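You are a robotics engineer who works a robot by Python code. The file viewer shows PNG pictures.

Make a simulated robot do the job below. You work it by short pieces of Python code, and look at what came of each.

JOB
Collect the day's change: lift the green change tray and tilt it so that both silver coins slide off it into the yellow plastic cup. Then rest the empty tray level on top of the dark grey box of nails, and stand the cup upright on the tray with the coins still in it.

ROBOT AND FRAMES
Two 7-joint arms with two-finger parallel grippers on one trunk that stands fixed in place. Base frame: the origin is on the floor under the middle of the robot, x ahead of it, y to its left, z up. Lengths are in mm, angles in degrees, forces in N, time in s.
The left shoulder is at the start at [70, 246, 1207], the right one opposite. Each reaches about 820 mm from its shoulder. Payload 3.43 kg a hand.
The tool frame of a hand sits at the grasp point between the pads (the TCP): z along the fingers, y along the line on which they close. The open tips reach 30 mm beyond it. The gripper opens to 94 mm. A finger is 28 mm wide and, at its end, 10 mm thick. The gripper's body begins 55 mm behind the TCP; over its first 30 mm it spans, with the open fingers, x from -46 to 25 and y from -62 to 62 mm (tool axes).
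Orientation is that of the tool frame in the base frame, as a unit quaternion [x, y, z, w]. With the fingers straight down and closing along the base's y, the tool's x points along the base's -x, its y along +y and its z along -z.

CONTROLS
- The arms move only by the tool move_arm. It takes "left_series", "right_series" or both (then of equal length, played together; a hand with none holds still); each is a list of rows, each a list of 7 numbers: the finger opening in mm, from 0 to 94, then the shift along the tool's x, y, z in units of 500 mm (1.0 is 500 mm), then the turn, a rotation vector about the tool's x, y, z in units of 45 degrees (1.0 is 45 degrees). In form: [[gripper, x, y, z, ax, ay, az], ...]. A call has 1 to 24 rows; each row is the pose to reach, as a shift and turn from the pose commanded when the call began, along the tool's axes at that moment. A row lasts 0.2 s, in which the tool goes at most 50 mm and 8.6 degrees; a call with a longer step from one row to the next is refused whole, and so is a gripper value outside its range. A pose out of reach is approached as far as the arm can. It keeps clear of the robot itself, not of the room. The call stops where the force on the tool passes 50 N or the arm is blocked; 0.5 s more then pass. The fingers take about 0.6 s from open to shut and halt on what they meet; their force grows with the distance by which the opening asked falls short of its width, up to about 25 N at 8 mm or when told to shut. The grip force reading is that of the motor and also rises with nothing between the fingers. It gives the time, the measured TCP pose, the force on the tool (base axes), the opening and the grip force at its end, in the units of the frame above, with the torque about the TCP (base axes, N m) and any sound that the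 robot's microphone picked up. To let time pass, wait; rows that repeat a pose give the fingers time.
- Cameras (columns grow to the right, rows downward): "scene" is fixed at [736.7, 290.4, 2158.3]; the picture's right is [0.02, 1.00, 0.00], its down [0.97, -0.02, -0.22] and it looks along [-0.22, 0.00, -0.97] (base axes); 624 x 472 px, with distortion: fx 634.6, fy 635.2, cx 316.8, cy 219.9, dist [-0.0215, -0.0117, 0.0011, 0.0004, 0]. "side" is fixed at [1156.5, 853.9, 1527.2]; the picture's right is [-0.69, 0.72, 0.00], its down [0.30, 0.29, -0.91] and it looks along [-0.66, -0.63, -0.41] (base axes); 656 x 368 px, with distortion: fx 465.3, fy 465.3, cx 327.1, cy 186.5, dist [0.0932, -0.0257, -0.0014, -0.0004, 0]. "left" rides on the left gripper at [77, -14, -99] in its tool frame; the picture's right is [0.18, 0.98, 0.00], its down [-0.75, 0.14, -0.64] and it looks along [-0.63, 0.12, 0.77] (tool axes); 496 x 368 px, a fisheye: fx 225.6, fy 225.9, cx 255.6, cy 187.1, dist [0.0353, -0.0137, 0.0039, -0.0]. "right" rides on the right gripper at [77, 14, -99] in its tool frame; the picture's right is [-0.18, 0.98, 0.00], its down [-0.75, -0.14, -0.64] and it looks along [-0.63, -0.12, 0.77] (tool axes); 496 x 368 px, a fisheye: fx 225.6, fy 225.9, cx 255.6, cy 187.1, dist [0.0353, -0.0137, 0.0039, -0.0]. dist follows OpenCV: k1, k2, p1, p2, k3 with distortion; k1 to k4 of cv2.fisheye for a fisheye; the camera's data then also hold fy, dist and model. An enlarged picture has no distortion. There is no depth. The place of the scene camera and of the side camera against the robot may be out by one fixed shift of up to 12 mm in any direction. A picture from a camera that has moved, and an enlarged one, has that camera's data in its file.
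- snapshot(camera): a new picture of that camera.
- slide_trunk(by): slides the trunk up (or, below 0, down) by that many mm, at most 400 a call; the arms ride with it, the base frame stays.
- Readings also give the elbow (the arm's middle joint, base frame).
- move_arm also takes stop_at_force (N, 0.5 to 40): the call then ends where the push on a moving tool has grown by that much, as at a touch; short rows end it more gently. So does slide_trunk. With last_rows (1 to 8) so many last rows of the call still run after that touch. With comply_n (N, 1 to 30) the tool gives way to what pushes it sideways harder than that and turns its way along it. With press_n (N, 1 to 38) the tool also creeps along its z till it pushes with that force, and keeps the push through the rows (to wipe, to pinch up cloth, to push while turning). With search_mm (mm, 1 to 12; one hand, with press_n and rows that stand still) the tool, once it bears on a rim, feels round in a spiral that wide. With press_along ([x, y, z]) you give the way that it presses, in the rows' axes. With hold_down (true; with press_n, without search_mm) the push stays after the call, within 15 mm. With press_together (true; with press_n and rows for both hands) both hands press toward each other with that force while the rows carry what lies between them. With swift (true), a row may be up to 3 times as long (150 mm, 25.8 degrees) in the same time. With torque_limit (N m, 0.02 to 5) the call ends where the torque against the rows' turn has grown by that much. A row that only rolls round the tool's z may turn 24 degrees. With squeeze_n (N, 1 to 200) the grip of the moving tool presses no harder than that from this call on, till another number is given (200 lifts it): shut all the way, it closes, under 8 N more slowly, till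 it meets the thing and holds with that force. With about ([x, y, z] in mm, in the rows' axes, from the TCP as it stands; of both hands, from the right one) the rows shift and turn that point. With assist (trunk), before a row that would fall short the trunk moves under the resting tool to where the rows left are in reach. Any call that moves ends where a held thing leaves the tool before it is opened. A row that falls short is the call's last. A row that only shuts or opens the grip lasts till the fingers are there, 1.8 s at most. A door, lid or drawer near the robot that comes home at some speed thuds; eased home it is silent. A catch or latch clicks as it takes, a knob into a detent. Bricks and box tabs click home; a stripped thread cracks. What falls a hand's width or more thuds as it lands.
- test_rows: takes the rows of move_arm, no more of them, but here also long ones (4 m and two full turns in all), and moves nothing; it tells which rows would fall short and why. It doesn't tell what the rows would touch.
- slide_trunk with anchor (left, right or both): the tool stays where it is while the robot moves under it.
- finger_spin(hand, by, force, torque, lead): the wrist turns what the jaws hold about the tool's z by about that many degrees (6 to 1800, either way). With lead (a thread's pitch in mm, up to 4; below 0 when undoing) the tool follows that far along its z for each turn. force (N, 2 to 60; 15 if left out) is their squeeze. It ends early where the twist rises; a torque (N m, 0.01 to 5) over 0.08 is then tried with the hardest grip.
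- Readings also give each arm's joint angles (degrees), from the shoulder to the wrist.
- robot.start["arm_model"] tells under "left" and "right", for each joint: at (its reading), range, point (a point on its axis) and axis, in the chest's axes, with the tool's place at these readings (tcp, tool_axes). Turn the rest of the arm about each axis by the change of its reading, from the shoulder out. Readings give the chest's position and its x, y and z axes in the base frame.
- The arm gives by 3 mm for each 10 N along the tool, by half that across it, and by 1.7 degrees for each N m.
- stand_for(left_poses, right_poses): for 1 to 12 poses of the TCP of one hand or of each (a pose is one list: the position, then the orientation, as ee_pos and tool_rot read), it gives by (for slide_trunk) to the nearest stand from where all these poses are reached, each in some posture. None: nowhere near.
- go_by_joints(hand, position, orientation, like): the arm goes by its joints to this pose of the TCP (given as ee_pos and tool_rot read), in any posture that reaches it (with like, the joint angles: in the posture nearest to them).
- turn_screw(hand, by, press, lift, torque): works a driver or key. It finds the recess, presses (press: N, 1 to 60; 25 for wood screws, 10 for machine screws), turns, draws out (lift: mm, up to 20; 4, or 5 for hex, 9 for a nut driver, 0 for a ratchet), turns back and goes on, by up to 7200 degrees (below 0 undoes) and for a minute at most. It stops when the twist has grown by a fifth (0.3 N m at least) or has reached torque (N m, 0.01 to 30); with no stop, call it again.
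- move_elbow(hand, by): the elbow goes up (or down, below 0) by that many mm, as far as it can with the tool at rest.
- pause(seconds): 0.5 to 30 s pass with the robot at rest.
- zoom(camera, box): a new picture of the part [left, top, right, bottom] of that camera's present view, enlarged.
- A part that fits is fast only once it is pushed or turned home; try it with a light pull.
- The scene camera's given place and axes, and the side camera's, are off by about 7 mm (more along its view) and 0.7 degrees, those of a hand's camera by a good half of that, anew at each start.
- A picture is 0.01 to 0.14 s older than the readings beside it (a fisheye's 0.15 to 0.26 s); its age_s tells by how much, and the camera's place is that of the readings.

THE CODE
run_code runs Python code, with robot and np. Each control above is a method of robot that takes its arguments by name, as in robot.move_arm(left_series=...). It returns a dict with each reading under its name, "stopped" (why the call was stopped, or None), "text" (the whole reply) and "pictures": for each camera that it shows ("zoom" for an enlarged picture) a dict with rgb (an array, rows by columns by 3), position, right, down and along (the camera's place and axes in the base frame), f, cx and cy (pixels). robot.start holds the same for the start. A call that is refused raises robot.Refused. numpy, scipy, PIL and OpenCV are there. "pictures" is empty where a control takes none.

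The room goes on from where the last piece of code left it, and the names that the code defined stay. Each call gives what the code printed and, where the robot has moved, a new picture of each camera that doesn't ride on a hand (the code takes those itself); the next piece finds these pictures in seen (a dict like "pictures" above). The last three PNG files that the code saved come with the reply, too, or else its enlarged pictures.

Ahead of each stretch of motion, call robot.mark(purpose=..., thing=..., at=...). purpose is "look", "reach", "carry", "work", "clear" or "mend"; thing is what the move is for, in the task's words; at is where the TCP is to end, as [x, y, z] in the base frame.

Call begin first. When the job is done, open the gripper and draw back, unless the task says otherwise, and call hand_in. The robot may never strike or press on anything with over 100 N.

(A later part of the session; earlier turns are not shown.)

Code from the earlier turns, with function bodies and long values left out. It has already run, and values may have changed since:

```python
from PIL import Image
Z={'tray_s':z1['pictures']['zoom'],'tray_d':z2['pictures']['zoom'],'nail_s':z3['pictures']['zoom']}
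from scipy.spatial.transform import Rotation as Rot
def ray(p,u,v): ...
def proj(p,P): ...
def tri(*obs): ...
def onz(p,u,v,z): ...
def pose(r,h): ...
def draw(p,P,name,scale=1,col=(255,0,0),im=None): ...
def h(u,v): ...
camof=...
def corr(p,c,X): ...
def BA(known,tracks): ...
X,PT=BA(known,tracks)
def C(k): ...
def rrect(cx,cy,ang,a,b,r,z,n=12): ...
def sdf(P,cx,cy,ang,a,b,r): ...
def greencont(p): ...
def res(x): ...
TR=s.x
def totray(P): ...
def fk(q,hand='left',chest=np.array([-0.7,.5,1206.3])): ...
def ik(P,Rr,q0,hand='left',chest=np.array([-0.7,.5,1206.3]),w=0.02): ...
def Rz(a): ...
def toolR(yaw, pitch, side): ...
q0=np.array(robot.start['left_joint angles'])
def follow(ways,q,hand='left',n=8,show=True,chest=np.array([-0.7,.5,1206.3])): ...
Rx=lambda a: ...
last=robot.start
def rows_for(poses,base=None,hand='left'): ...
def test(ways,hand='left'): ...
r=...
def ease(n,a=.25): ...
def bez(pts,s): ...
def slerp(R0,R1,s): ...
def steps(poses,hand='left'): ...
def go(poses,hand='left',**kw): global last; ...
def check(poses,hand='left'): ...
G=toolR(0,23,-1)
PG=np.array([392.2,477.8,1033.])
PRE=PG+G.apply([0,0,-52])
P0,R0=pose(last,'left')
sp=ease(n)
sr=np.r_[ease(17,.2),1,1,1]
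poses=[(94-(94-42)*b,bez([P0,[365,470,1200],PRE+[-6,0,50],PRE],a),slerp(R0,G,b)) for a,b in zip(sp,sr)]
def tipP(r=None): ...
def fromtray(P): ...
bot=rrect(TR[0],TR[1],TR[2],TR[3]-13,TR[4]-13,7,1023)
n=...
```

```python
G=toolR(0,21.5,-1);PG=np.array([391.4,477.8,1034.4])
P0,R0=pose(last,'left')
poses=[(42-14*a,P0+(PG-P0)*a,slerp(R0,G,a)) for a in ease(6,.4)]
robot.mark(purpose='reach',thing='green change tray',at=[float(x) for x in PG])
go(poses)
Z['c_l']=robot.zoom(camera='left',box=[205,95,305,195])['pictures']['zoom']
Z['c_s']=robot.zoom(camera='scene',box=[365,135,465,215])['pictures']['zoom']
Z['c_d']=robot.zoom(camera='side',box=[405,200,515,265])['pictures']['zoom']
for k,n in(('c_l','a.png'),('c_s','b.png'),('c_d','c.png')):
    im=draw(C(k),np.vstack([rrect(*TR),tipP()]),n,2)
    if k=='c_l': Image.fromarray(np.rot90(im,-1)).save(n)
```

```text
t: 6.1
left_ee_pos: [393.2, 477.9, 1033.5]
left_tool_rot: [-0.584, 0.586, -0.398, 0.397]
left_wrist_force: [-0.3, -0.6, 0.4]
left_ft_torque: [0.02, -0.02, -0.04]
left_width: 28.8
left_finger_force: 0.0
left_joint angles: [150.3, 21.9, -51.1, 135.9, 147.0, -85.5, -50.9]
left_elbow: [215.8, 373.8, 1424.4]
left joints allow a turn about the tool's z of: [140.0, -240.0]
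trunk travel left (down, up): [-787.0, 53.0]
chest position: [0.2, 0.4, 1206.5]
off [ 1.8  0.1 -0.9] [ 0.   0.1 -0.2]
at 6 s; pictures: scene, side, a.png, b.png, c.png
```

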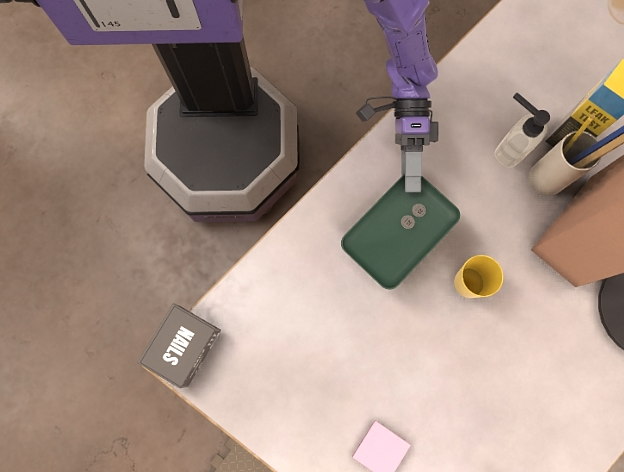

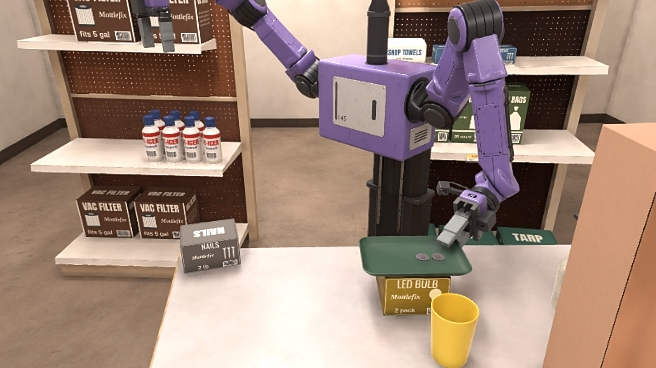

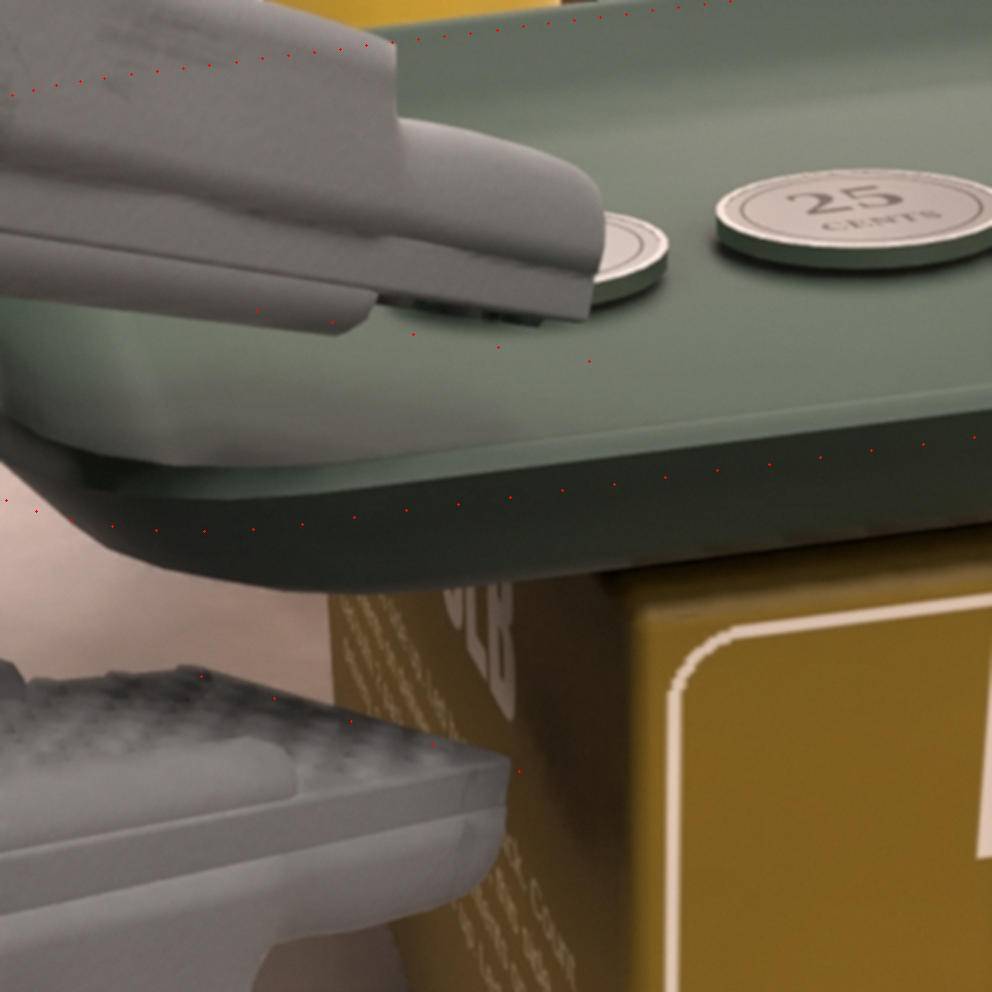

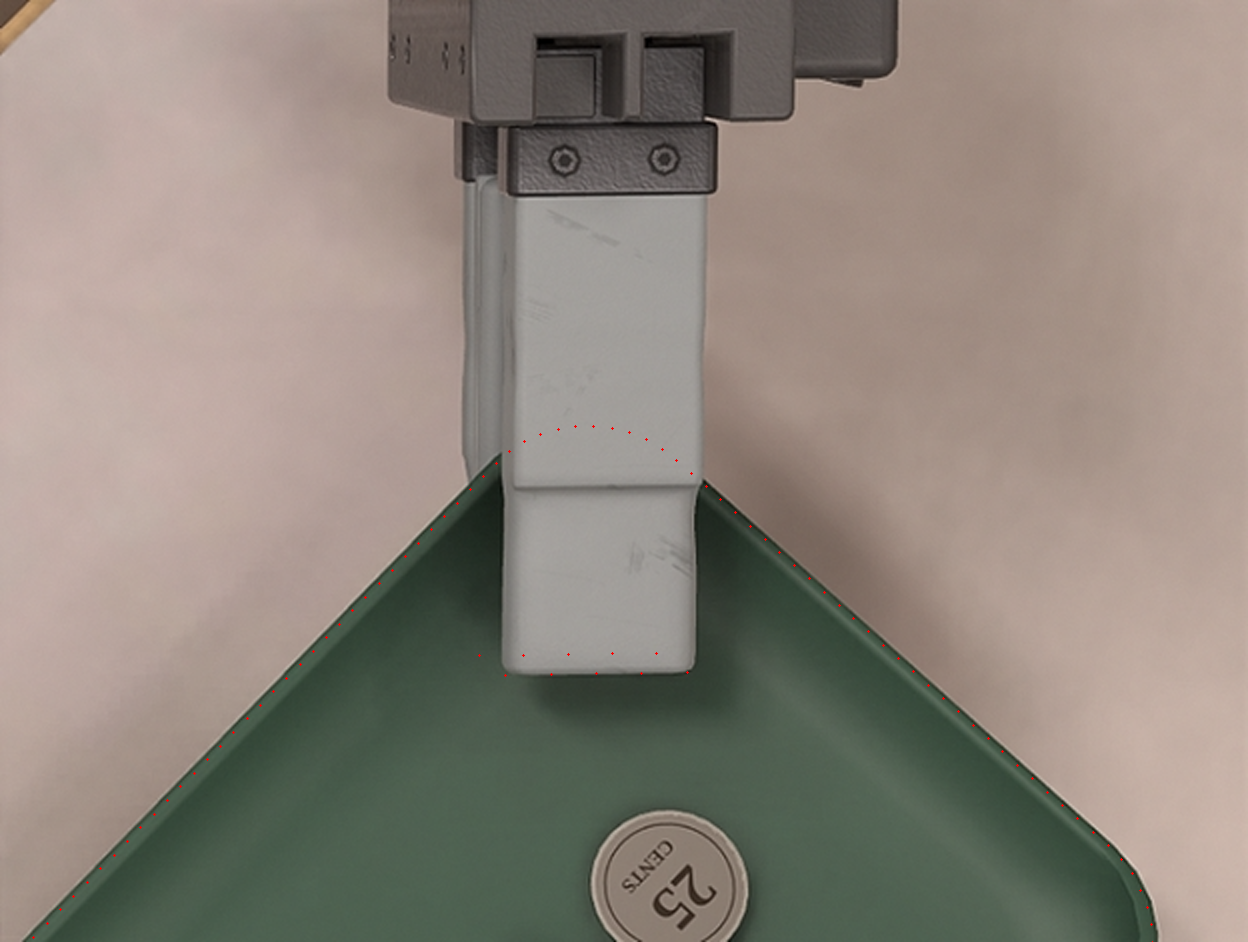

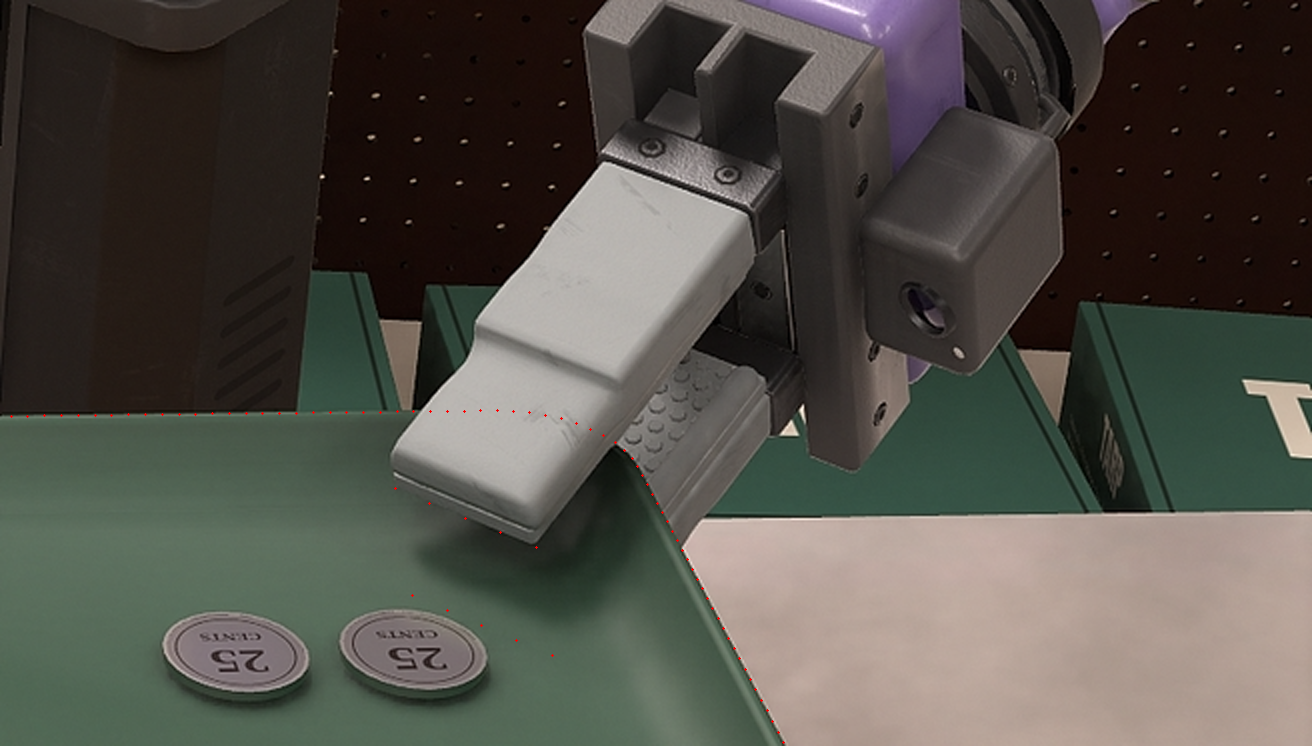

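```python
def show(r): print('\n'.join(l for l in r['text'].split('\n') if not l.startswith('right_') and not l.startswith('chest axes')))
last=robot.move_arm(left_series=[[0,0,0,0,0,0,0]]);show(last)
Z['c_l']=robot.zoom(camera='left',box=[205,95,305,195])['pictures']['zoom']
Z['c_s']=robot.zoom(camera='scene',box=[325,155,525,315])['pictures']['zoom']
Z['c_d']=robot.zoom(camera='side',box=[350,210,500,295])['pictures']['zoom']
for k,n in(('c_l','a.png'),('c_s','b.png'),('c_d','c.png')):
    im=draw(C(k),np.vstack([rrect(*TR),tipP()]),n,2)
    if k=='c_l': Image.fromarray(np.rot90(im,-1)).save(n)
```

```text
t: 6.7
left_ee_pos: [393.3, 478.1, 1033.4]
left_tool_rot: [-0.584, 0.584, -0.4, 0.397]
left_wrist_force: [0.2, 0.4, -0.8]
left_mean force: [-0.06, -0.06, -0.01]
left_ft_torque: [0.01, 0.11, 0.02]
left_width: 15.4
left_finger_force: 25.2
left_joint angles: [150.4, 22.2, -51.1, 135.8, 147.1, -85.7, -51.0]
left_elbow: [215.5, 377.2, 1423.1]
left joints allow a turn about the tool's z of: [140.0, -240.0]
trunk travel left (down, up): [-787.0, 53.0]
chest position: [0.1, 0.7, 1206.5]
at 7 s; pictures: scene, side, a.png, b.png, c.png
```

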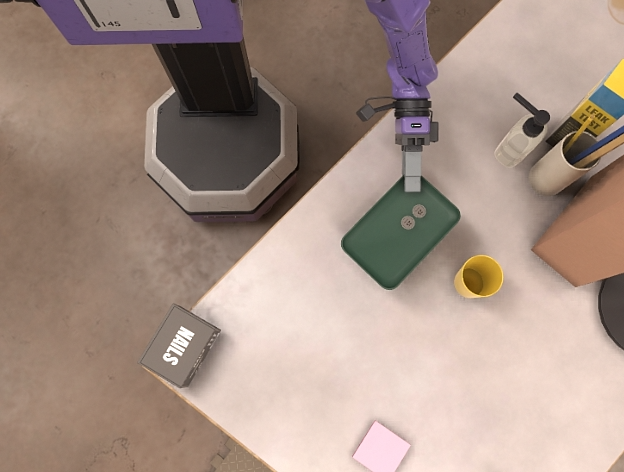

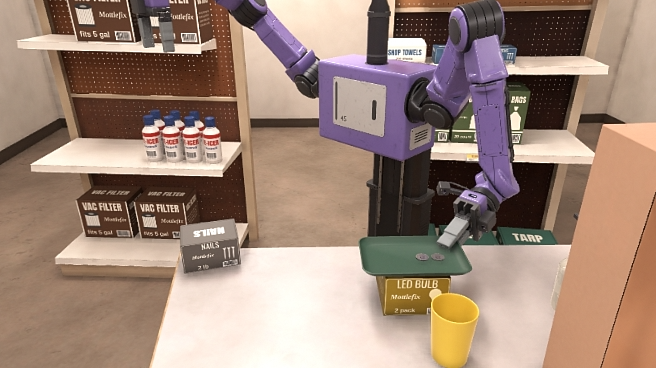

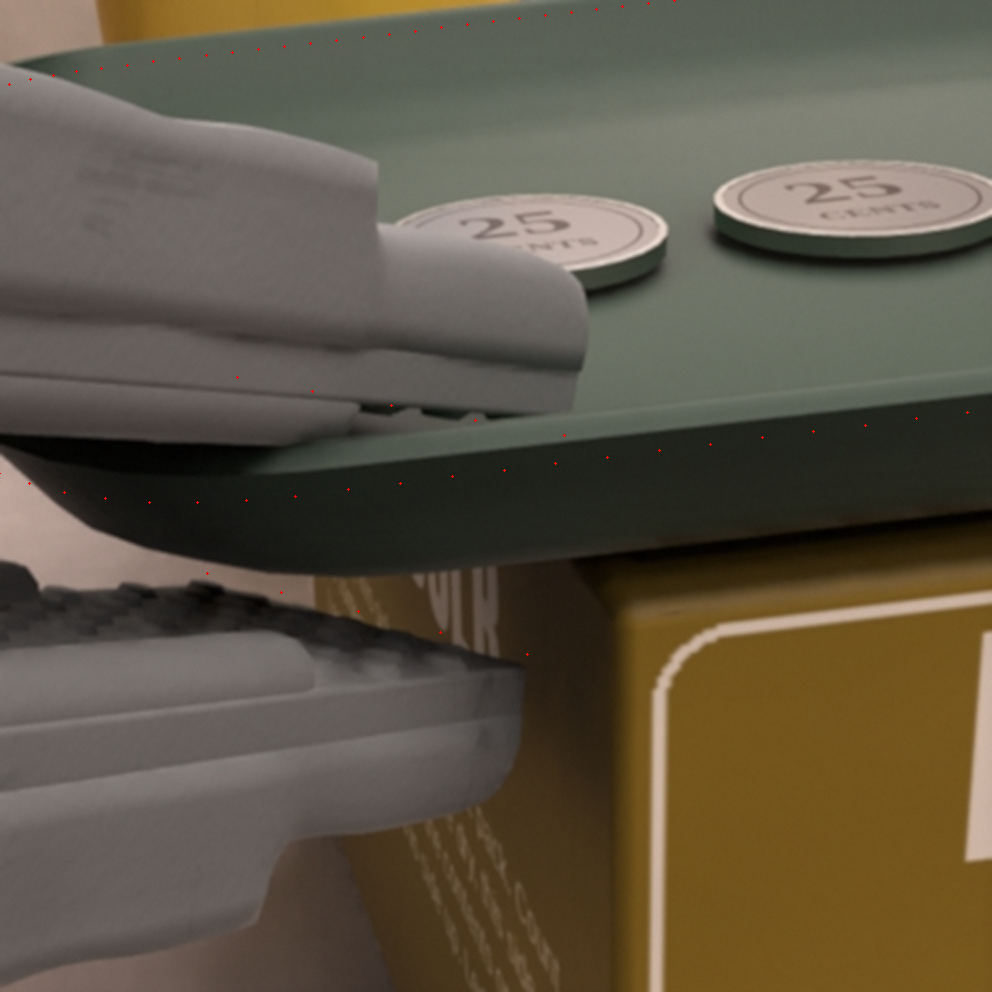

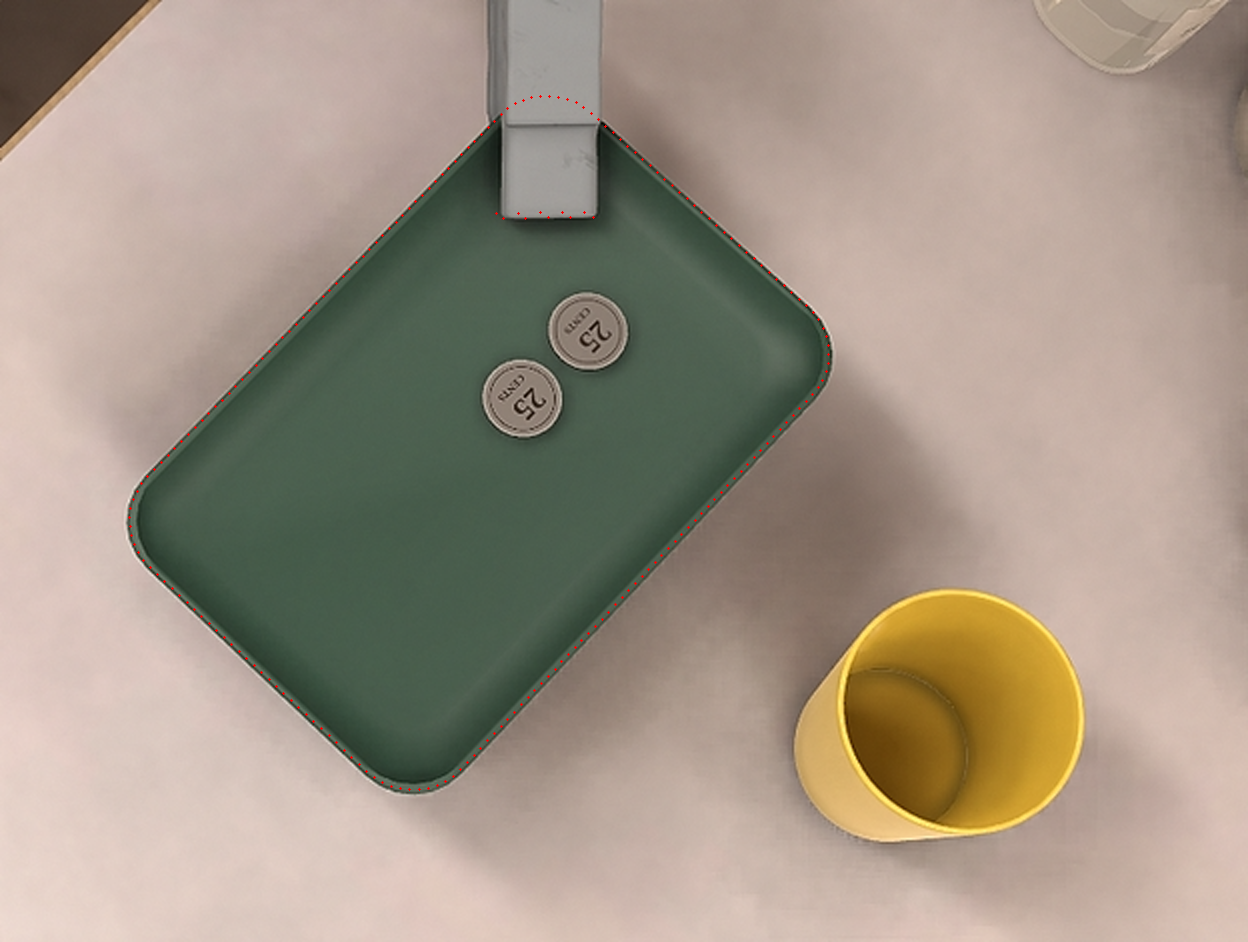

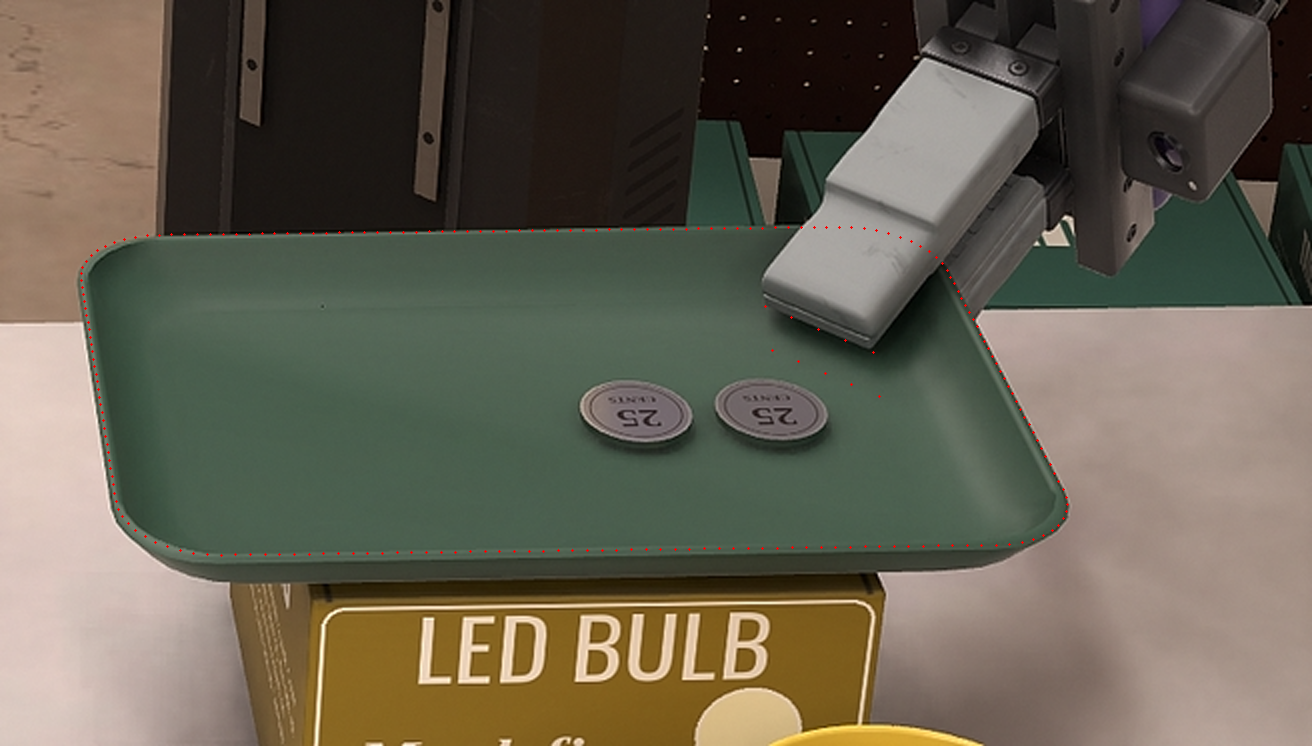

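```python
Pg,Rg=pose(last,'left')
robot.mark(purpose='carry',thing='green change tray',at=[530,490,1090])
poses=[(0,Pg+np.array([0,0,20])*a,Rg) for a in ease(5,.4)]
go(poses)
# tray frame in the tool frame
TinT=(Rg.inv().apply(np.array([TR[0]+.7,TR[1],TR[6]+.7])-Pg),Rg.inv()*Rz(TR[2]))
rim0=rrect(0,0,0,TR[3],TR[4],TR[5],0)
def traypose(r=None):
    P,Rr=pose(r or last,'left');return P+Rr.apply(TinT[0]),Rr*TinT[1]
def boxfor(cam,P,m=12):
    uv=proj(corr(robot.start['pictures'][cam],cam,X),P);H,W=robot.start['pictures'][cam]['rgb'].shape[:2]
    return [int(max(0,uv[:,0].min()-m)),int(max(0,uv[:,1].min()-m)),int(min(W,uv[:,0].max()+m)),int(min(H,uv[:,1].max()+m))]
def looktray(extra=None,lbox=[150,10,330,200],rot=-1):
    Pt,Rt=traypose();W=Pt+Rt.apply(rim0);B=W if extra is None else np.vstack([W,extra])
    Z['c_l']=robot.zoom(camera='left',box=lbox)['pictures']['zoom']
    Z['c_s']=robot.zoom(camera='scene',box=boxfor('scene',B))['pictures']['zoom']
    Z['c_d']=robot.zoom(camera='side',box=boxfor('side',B))['pictures']['zoom']
    for k,n in(('c_l','a.png'),('c_s','b.png'),('c_d','c.png')):
        im=draw(C(k),W,n,2)
        if k=='c_l': Image.fromarray(np.rot90(im,rot)).save(n)
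looktray()
```

```text
t: 8.1
left_ee_pos: [393.7, 477.6, 1052.6]
left_tool_rot: [-0.584, 0.584, -0.399, 0.398]
left_wrist_force: [0.9, 0.1, -0.3]
left_ft_torque: [0.01, 0.07, 0.01]
left_width: 15.4
left_finger_force: 25.1
left_joint angles: [153.2, 18.5, -52.9, 137.1, 145.0, -84.1, -48.3]
left_elbow: [205.3, 362.9, 1439.1]
left joints allow a turn about the tool's z of: [140.0, -230.0]
trunk travel left (down, up): [-787.0, 53.0]
chest position: [0.1, 0.3, 1206.5]
off [ 0.4 -0.5 -0.8] [0.1 0.  0.1]
at 8 s; pictures: scene, side, a.png, b.png, c.png
```

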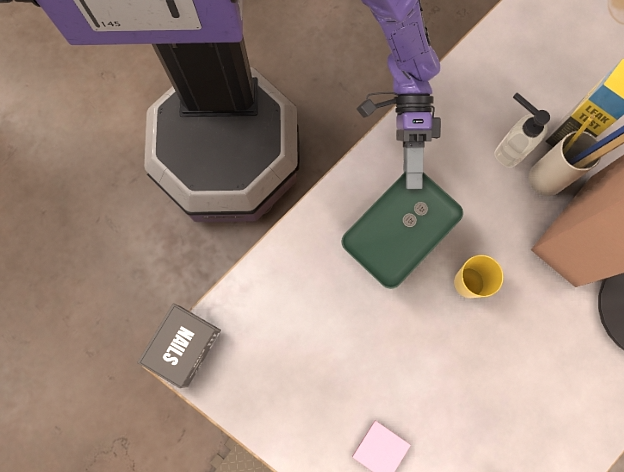

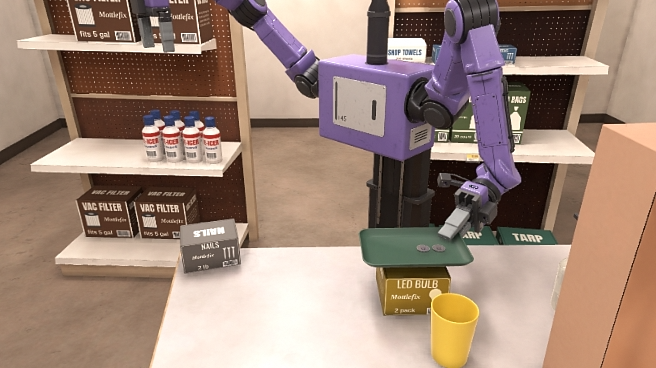

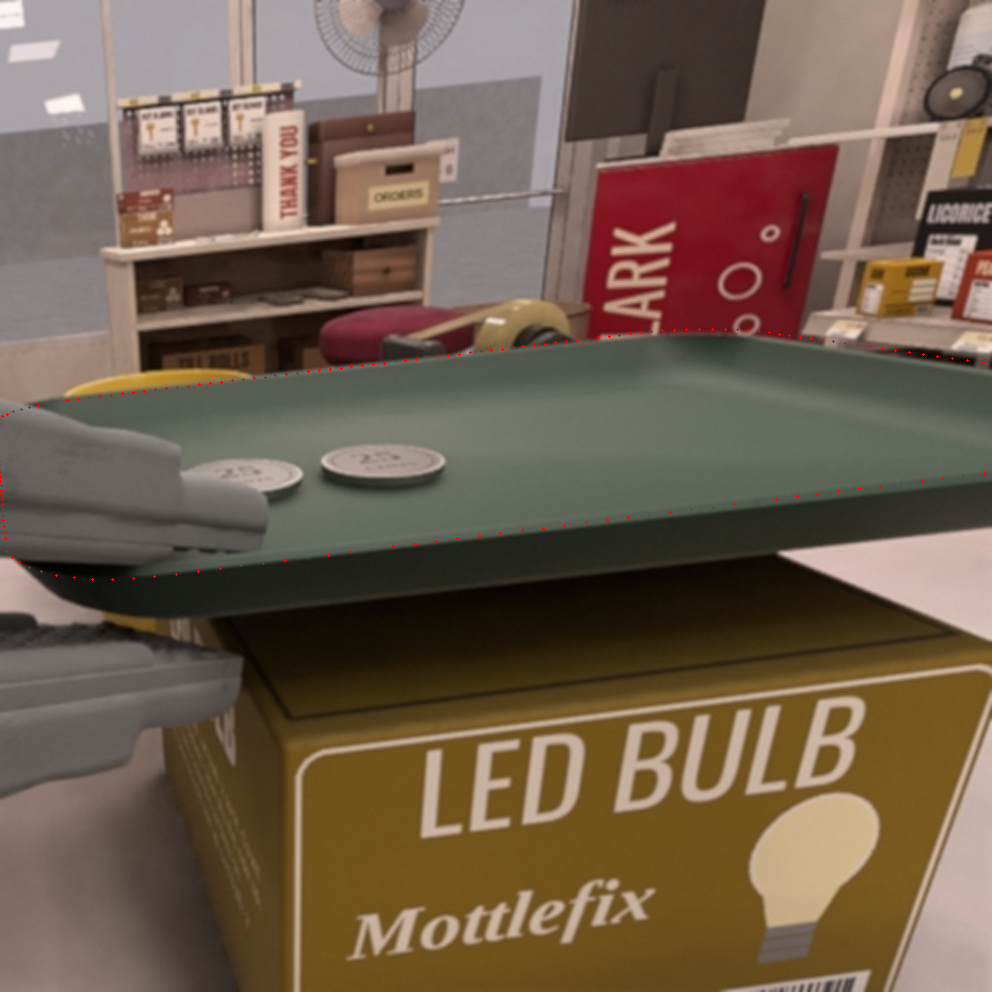

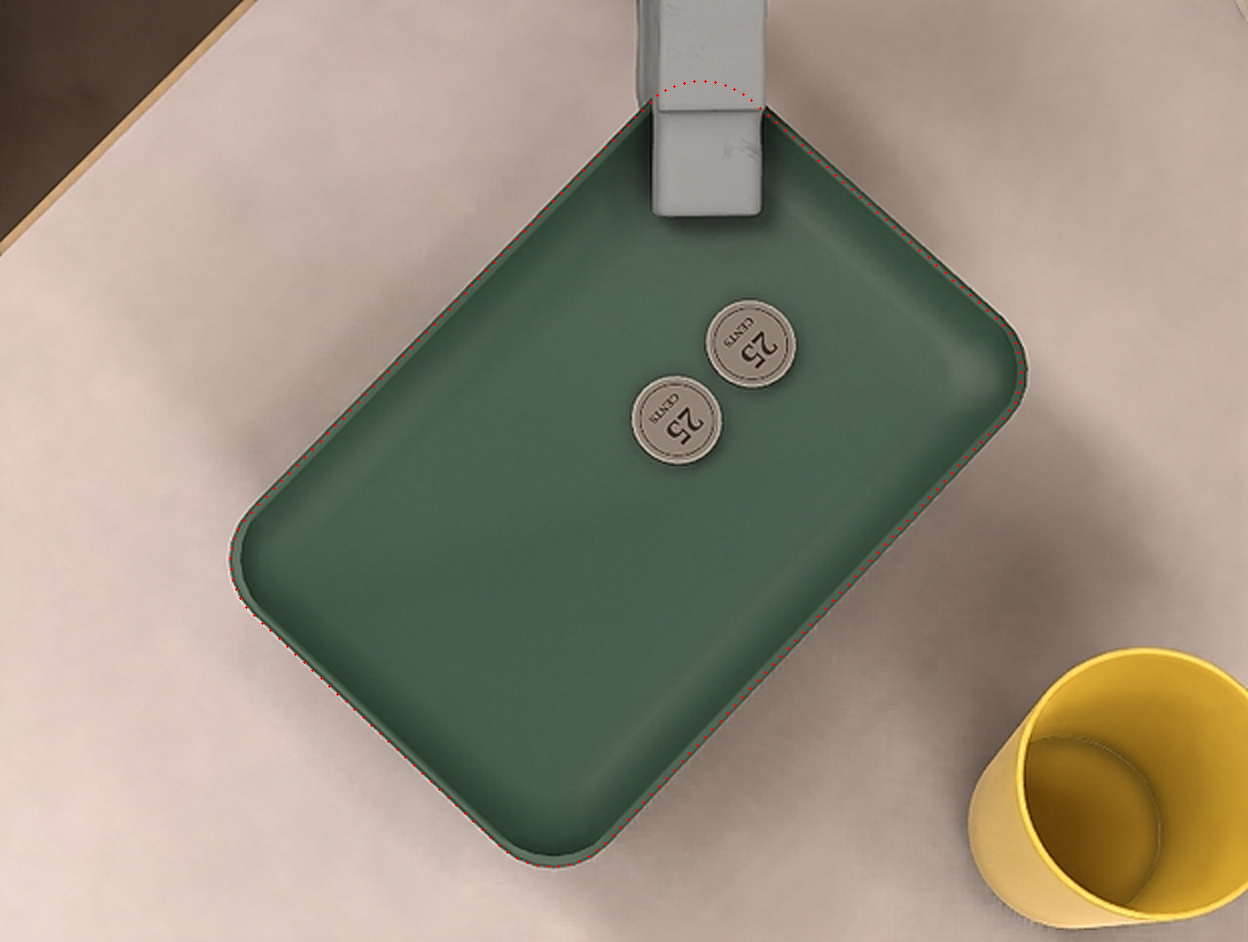

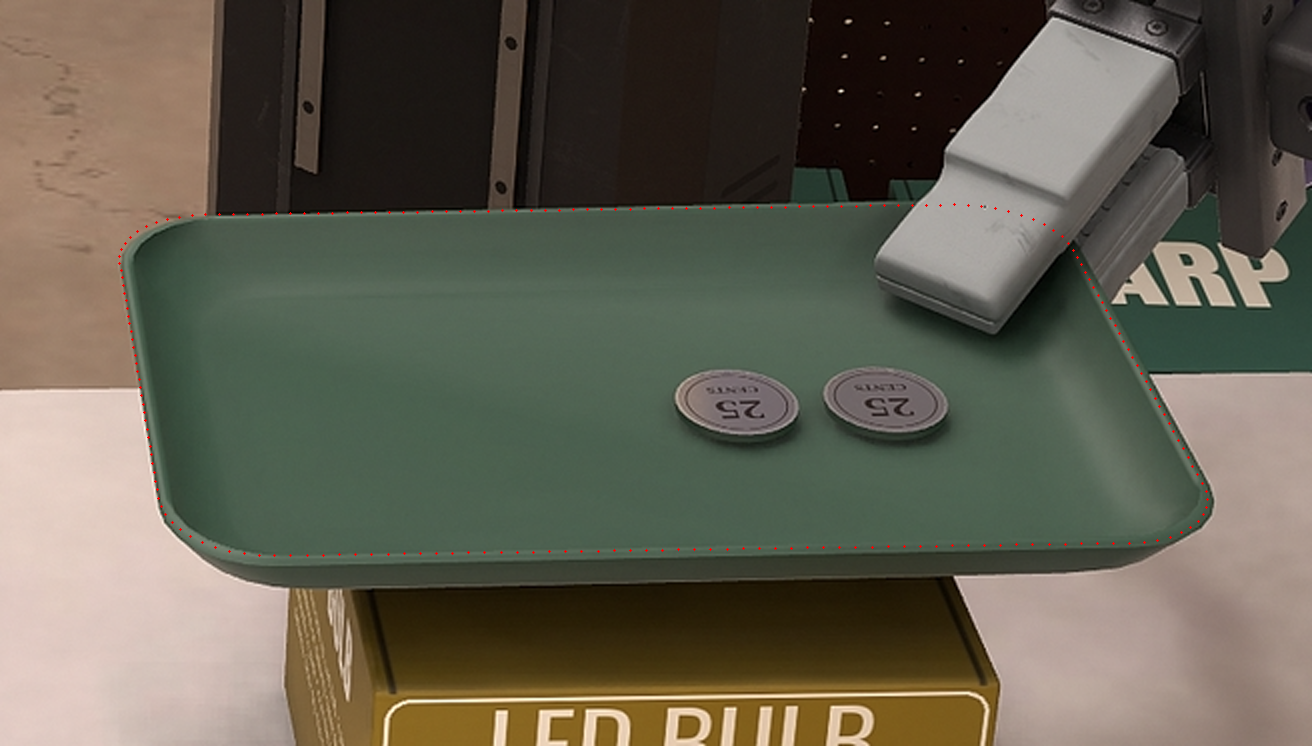

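```python
CUP=np.array([581.7,592.5,1037.]);APX=np.array([-93.7,58.4,0])
def tool_from_tray(Pt,Rt):
    Rr=Rt*TinT[1].inv();return Pt-Rr.apply(TinT[0]),Rr
ang=np.linspace(0,2*np.pi,120)
cupP=np.vstack([np.c_[CUP[0]+r*np.cos(ang),CUP[1]+r*np.sin(ang),np.full(120,z)] for r,z in[(37.5,1037),(35,1037),(34,1027),(33,1017)]])
def clr(Pt,Rt,pts):
    q=np.abs(Rt.inv().apply(pts-Pt)-[0,0,-6.5])-[100,65,7]
    return (np.linalg.norm(np.maximum(q,0),axis=1)+np.minimum(q.max(1),0)).min()
YAW=20
def pour(th,hh,d=-4,yaw=None):
    yaw=YAW if yaw is None else yaw
    Rt=Rz(yaw)*Rx(-th)*Rz(-45);A=CUP+Rz(yaw).apply([0,d,hh]);return A-Rt.apply(APX),Rt
q=np.array(last['left_joint angles'])
for th in(8,15,25,35,45,55,65,75,85,100):
    hh=next(x for x in np.arange(40,-20,-1.) if clr(*pour(th,x-1),cupP)<7 or x<-18)
    P,Rr=tool_from_tray(*pour(th,max(hh,0)))
    print(th,hh,end=' ');q=follow([(P,Rr)],q)
test([tool_from_tray(*pour(th,hh)) for th,hh in[(8,22),(35,10),(60,2),(80,0),(100,0)]]);
```

```text
8 19.0 [ 538.9  485.2 1062.9] err 13.1 13.1 q [150.  18. -30. 120. 164. -51. -52.] elb [ 229.  348. 1428.] wr [ 368.  450. 1140.]
15 16.0 [ 538.4  486.6 1069.8] err 6.2 6.2 q [152.  22. -29. 120. 164. -51. -50.] elb [ 215.  367. 1428.] wr [ 365.  451. 1140.]
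25 13.0 [ 537.   490.5 1080.6] err 0.0 0.0 q [156.  27. -29. 120. 161. -51. -44.] elb [ 194.  390. 1427.] wr [ 361.  458. 1143.]
35 10.0 [ 534.8  496.6 1090.4] err 0.0 0.0 q [161.  33. -31. 119. 153. -49. -36.] elb [ 169.  417. 1421.] wr [ 355.  474. 1147.]
45 7.0 [ 531.8  504.7 1098.9] err 0.0 0.0 q [166.  39. -33. 118. 144. -47. -27.] elb [ 144.  441. 1410.] wr [ 349.  490. 1148.]
55 4.0 [ 528.2  514.5 1105.8] err 0.0 0.0 q [170.  43. -35. 116. 137. -47. -16.] elb [ 128.  458. 1398.] wr [ 343.  508. 1145.]
65 0.0 [ 524.1  525.8 1109.6] err 0.0 0.0 q [170.  45. -38. 114. 132. -52.  -1.] elb [ 126.  463. 1393.] wr [ 336.  524. 1139.]
75 -3.0 [ 519.6  538.2 1115.3] err 0.0 0.0 q [170.  46. -40. 112. 130. -57.  13.] elb [ 124.  468. 1388.] wr [ 330.  541. 1133.]
85 -7.0 [ 514.8  551.4 1118.6] err 0.0 0.0 q [170.  48. -41. 110. 129. -63.  25.] elb [ 122.  475. 1379.] wr [ 325.  556. 1124.]
100 -14.0 [ 507.5  571.6 1118.9] err 0.0 0.0 q [170.  52. -43. 106. 129. -69.  42.] elb [ 119.  488. 1362.] wr [ 318.  575. 1106.]
left hand would fall short: row 1, 2 (row 1: joint 5 at its end (1 is at the shoulder); short by 38.0 mm and 6.0 degrees; another posture of the arm reaches the last pose; with assist the robot looks for a place from which the rows are in reach)
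at 8 s; pictures: scene, side
```

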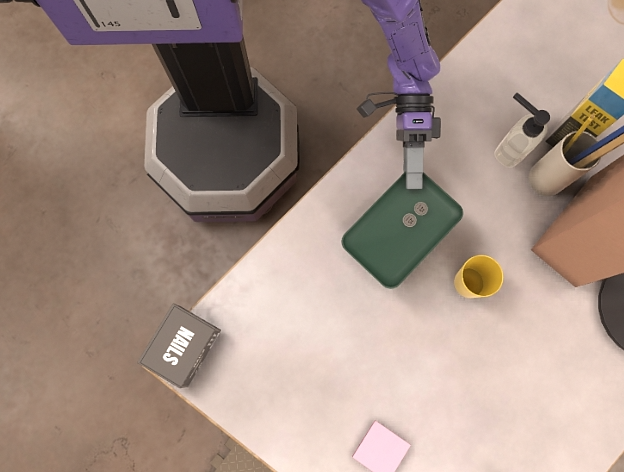

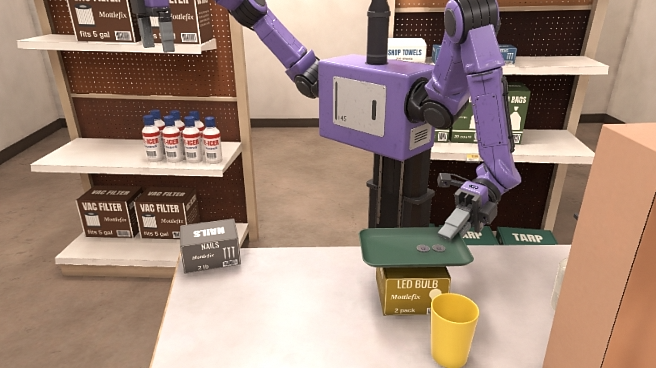

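```python
body=np.array([[x,y,z] for x in(-46,25) for y in(-62,62) for z in(-55,-85)]+[[x,y,z] for x in(-15,15) for y,z in((-19,30),(19,30),(-25,0),(25,0))])
def PP(th):
    hh=np.interp(th,[0,10,20,30,40,50,60,70,85,100],[54,45,35,23,13,7,3,0,-3,-5])
    yaw=np.interp(th,[0,20,80,100],[0,0,20,24])
    return pour(th,hh,-4,yaw)
q=np.array(last['left_joint angles'])
for th in(10,20,30,40,50,60,70,80,90,100):
    P,Rr=tool_from_tray(*PP(th))
    print(th,'cup clr',round(clr(*PP(th),cupP),1),'low',round((P+Rr.apply(body))[:,2].min()),end=' ');q=follow([(P,Rr)],q)
test([tool_from_tray(*PP(th)) for th in(10,20,30,40,50,60,70,80,90,100)]);
P0,R0=pose(last,'left');P1,R1=tool_from_tray(*PP(10))
poses=[(0,bez([P0,P0+[5,0,45],P1+[-40,-10,3],P1],a),slerp(R0,R1,a**2)) for a in ease(12,.35)]
print([(round(p[0]),round((p+r.apply(body))[:,2].min())) for g,p,r in poses]);check(poses)
```

```text
10 cup clr 34.4 low 1046 [ 504.8  506.6 1091.7] err 0.0 0.0 q [150.  17. -43. 117. 137. -69. -27.] elb [ 222.  351. 1431.] wr [ 328.  519. 1160.]
20 cup clr 27.0 low 1045 [ 504.8  509.6 1095.8] err 0.0 0.0 q [152.  21. -44. 115. 131. -70. -16.] elb [ 211.  369. 1429.] wr [ 328.  534. 1161.]
30 cup clr 17.9 low 1041 [ 509.4  510.6 1097.1] err 0.0 0.0 q [154.  24. -43. 114. 130. -68.  -8.] elb [ 203.  382. 1427.] wr [ 331.  535. 1157.]
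40 cup clr 11.3 low 1041 [ 513.4  514.  1099.4] err 0.0 0.0 q [155.  27. -41. 113. 130. -67.  -0.] elb [ 194.  396. 1423.] wr [ 333.  538. 1152.]
50 cup clr 8.6 low 1045 [ 516.5  519.6 1104.1] err 0.0 0.0 q [157.  31. -41. 112. 130. -66.   7.] elb [ 183.  411. 1418.] wr [ 333.  541. 1148.]
60 cup clr 8.0 low 1050 [ 518.2  526.9 1109. ] err 0.0 0.0 q [159.  34. -40. 111. 130. -66.  14.] elb [ 171.  425. 1412.] wr [ 332.  545. 1143.]
70 cup clr 8.4 low 1057 [ 518.5  535.5 1112.8] err 0.0 0.0 q [162.  38. -40. 111. 132. -66.  19.] elb [ 158.  441. 1404.] wr [ 330.  547. 1136.]
80 cup clr 9.6 low 1063 [ 517.2  544.7 1115.3] err 0.0 0.0 q [164.  43. -40. 111. 134. -66.  24.] elb [ 145.  456. 1393.] wr [ 328.  548. 1127.]
90 cup clr 11.0 low 1069 [ 513.6  555.7 1115.6] err 0.0 0.0 q [167.  47. -41. 110. 134. -67.  30.] elb [ 132.  473. 1379.] wr [ 324.  554. 1115.]
100 cup clr 12.5 low 1053 [ 509.1  566.4 1113.9] err 0.0 0.0 q [170.  52. -42. 109. 135. -69.  35.] elb [ 120.  487. 1362.] wr [ 320.  557. 1101.]
every row is in reach
[(394, 1018), (396, 1025), (401, 1034), (410, 1042), (422, 1047), (436, 1050), (451, 1052), (467, 1051), (483, 1050), (495, 1048), (502, 1047), (505, 1046)]
(np.float64(16.5), np.float64(1.7)) every row is in reach
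at 8 s; pictures: scene, side
```

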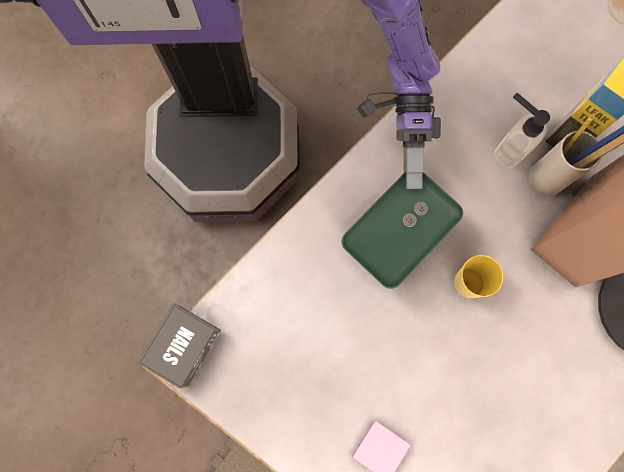

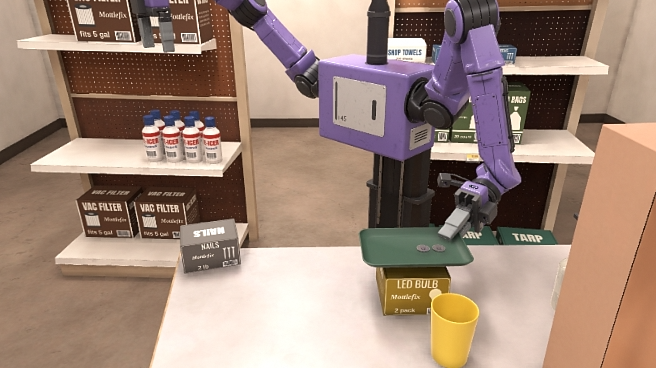

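```python
fl=lambda P:[round(float(x),1) for x in P]
robot.mark(purpose='carry',thing='green change tray',at=fl(P1))
go(poses)
if not last['stopped'] and last['left_width']>12:
    poses=[(0,*tool_from_tray(*PP(10+25*a))) for a in ease(18,.1)]
    robot.mark(purpose='work',thing='tilt the green change tray so the coins slide into the yellow cup',at=fl(poses[-1][1]))
    go(poses)
looktray(cupP,[170,70,300,230])
```

```text
t: 10.8
left_ee_pos: [503.6, 507.5, 1093.7]
left_tool_rot: [0.615, -0.548, 0.45, -0.345]
left_wrist_force: [0.1, -0.2, -1.1]
left_ft_torque: [0.0, 0.13, 0.01]
left_width: 15.4
left_finger_force: 25.1
left_joint angles: [150.2, 16.7, -43.9, 117.2, 137.2, -70.2, -26.2]
left_elbow: [222.9, 348.1, 1433.7]
left joints allow a turn about the tool's z of: [170.0, -210.0]
trunk travel left (down, up): [-787.0, 53.0]
chest position: [-1.7, -0.4, 1207.5]
off [-1.2  0.9  2. ] [ 0.1 -0.1 -0.2]
t: 14.9
left_ee_pos: [512.4, 511.6, 1098.0]
left_tool_rot: [0.695, -0.406, 0.547, -0.229]
left_wrist_force: [-0.1, 0.8, -0.5]
left_ft_torque: [-0.02, 0.11, 0.0]
left_width: 15.4
left_finger_force: 25.2
left_joint angles: [154.3, 25.3, -41.9, 113.6, 130.6, -68.1, -4.4]
left_elbow: [199.7, 388.7, 1426.9]
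left joints allow a turn about the tool's z of: [200.0, -190.0]
trunk travel left (down, up): [-787.0, 53.0]
chest position: [-1.7, -0.1, 1207.3]
off [ 0.9 -0.4 -0.4] [ 0.1 -0.1  0.2]
at 15 s; pictures: scene, side, a.png, b.png, c.png
```

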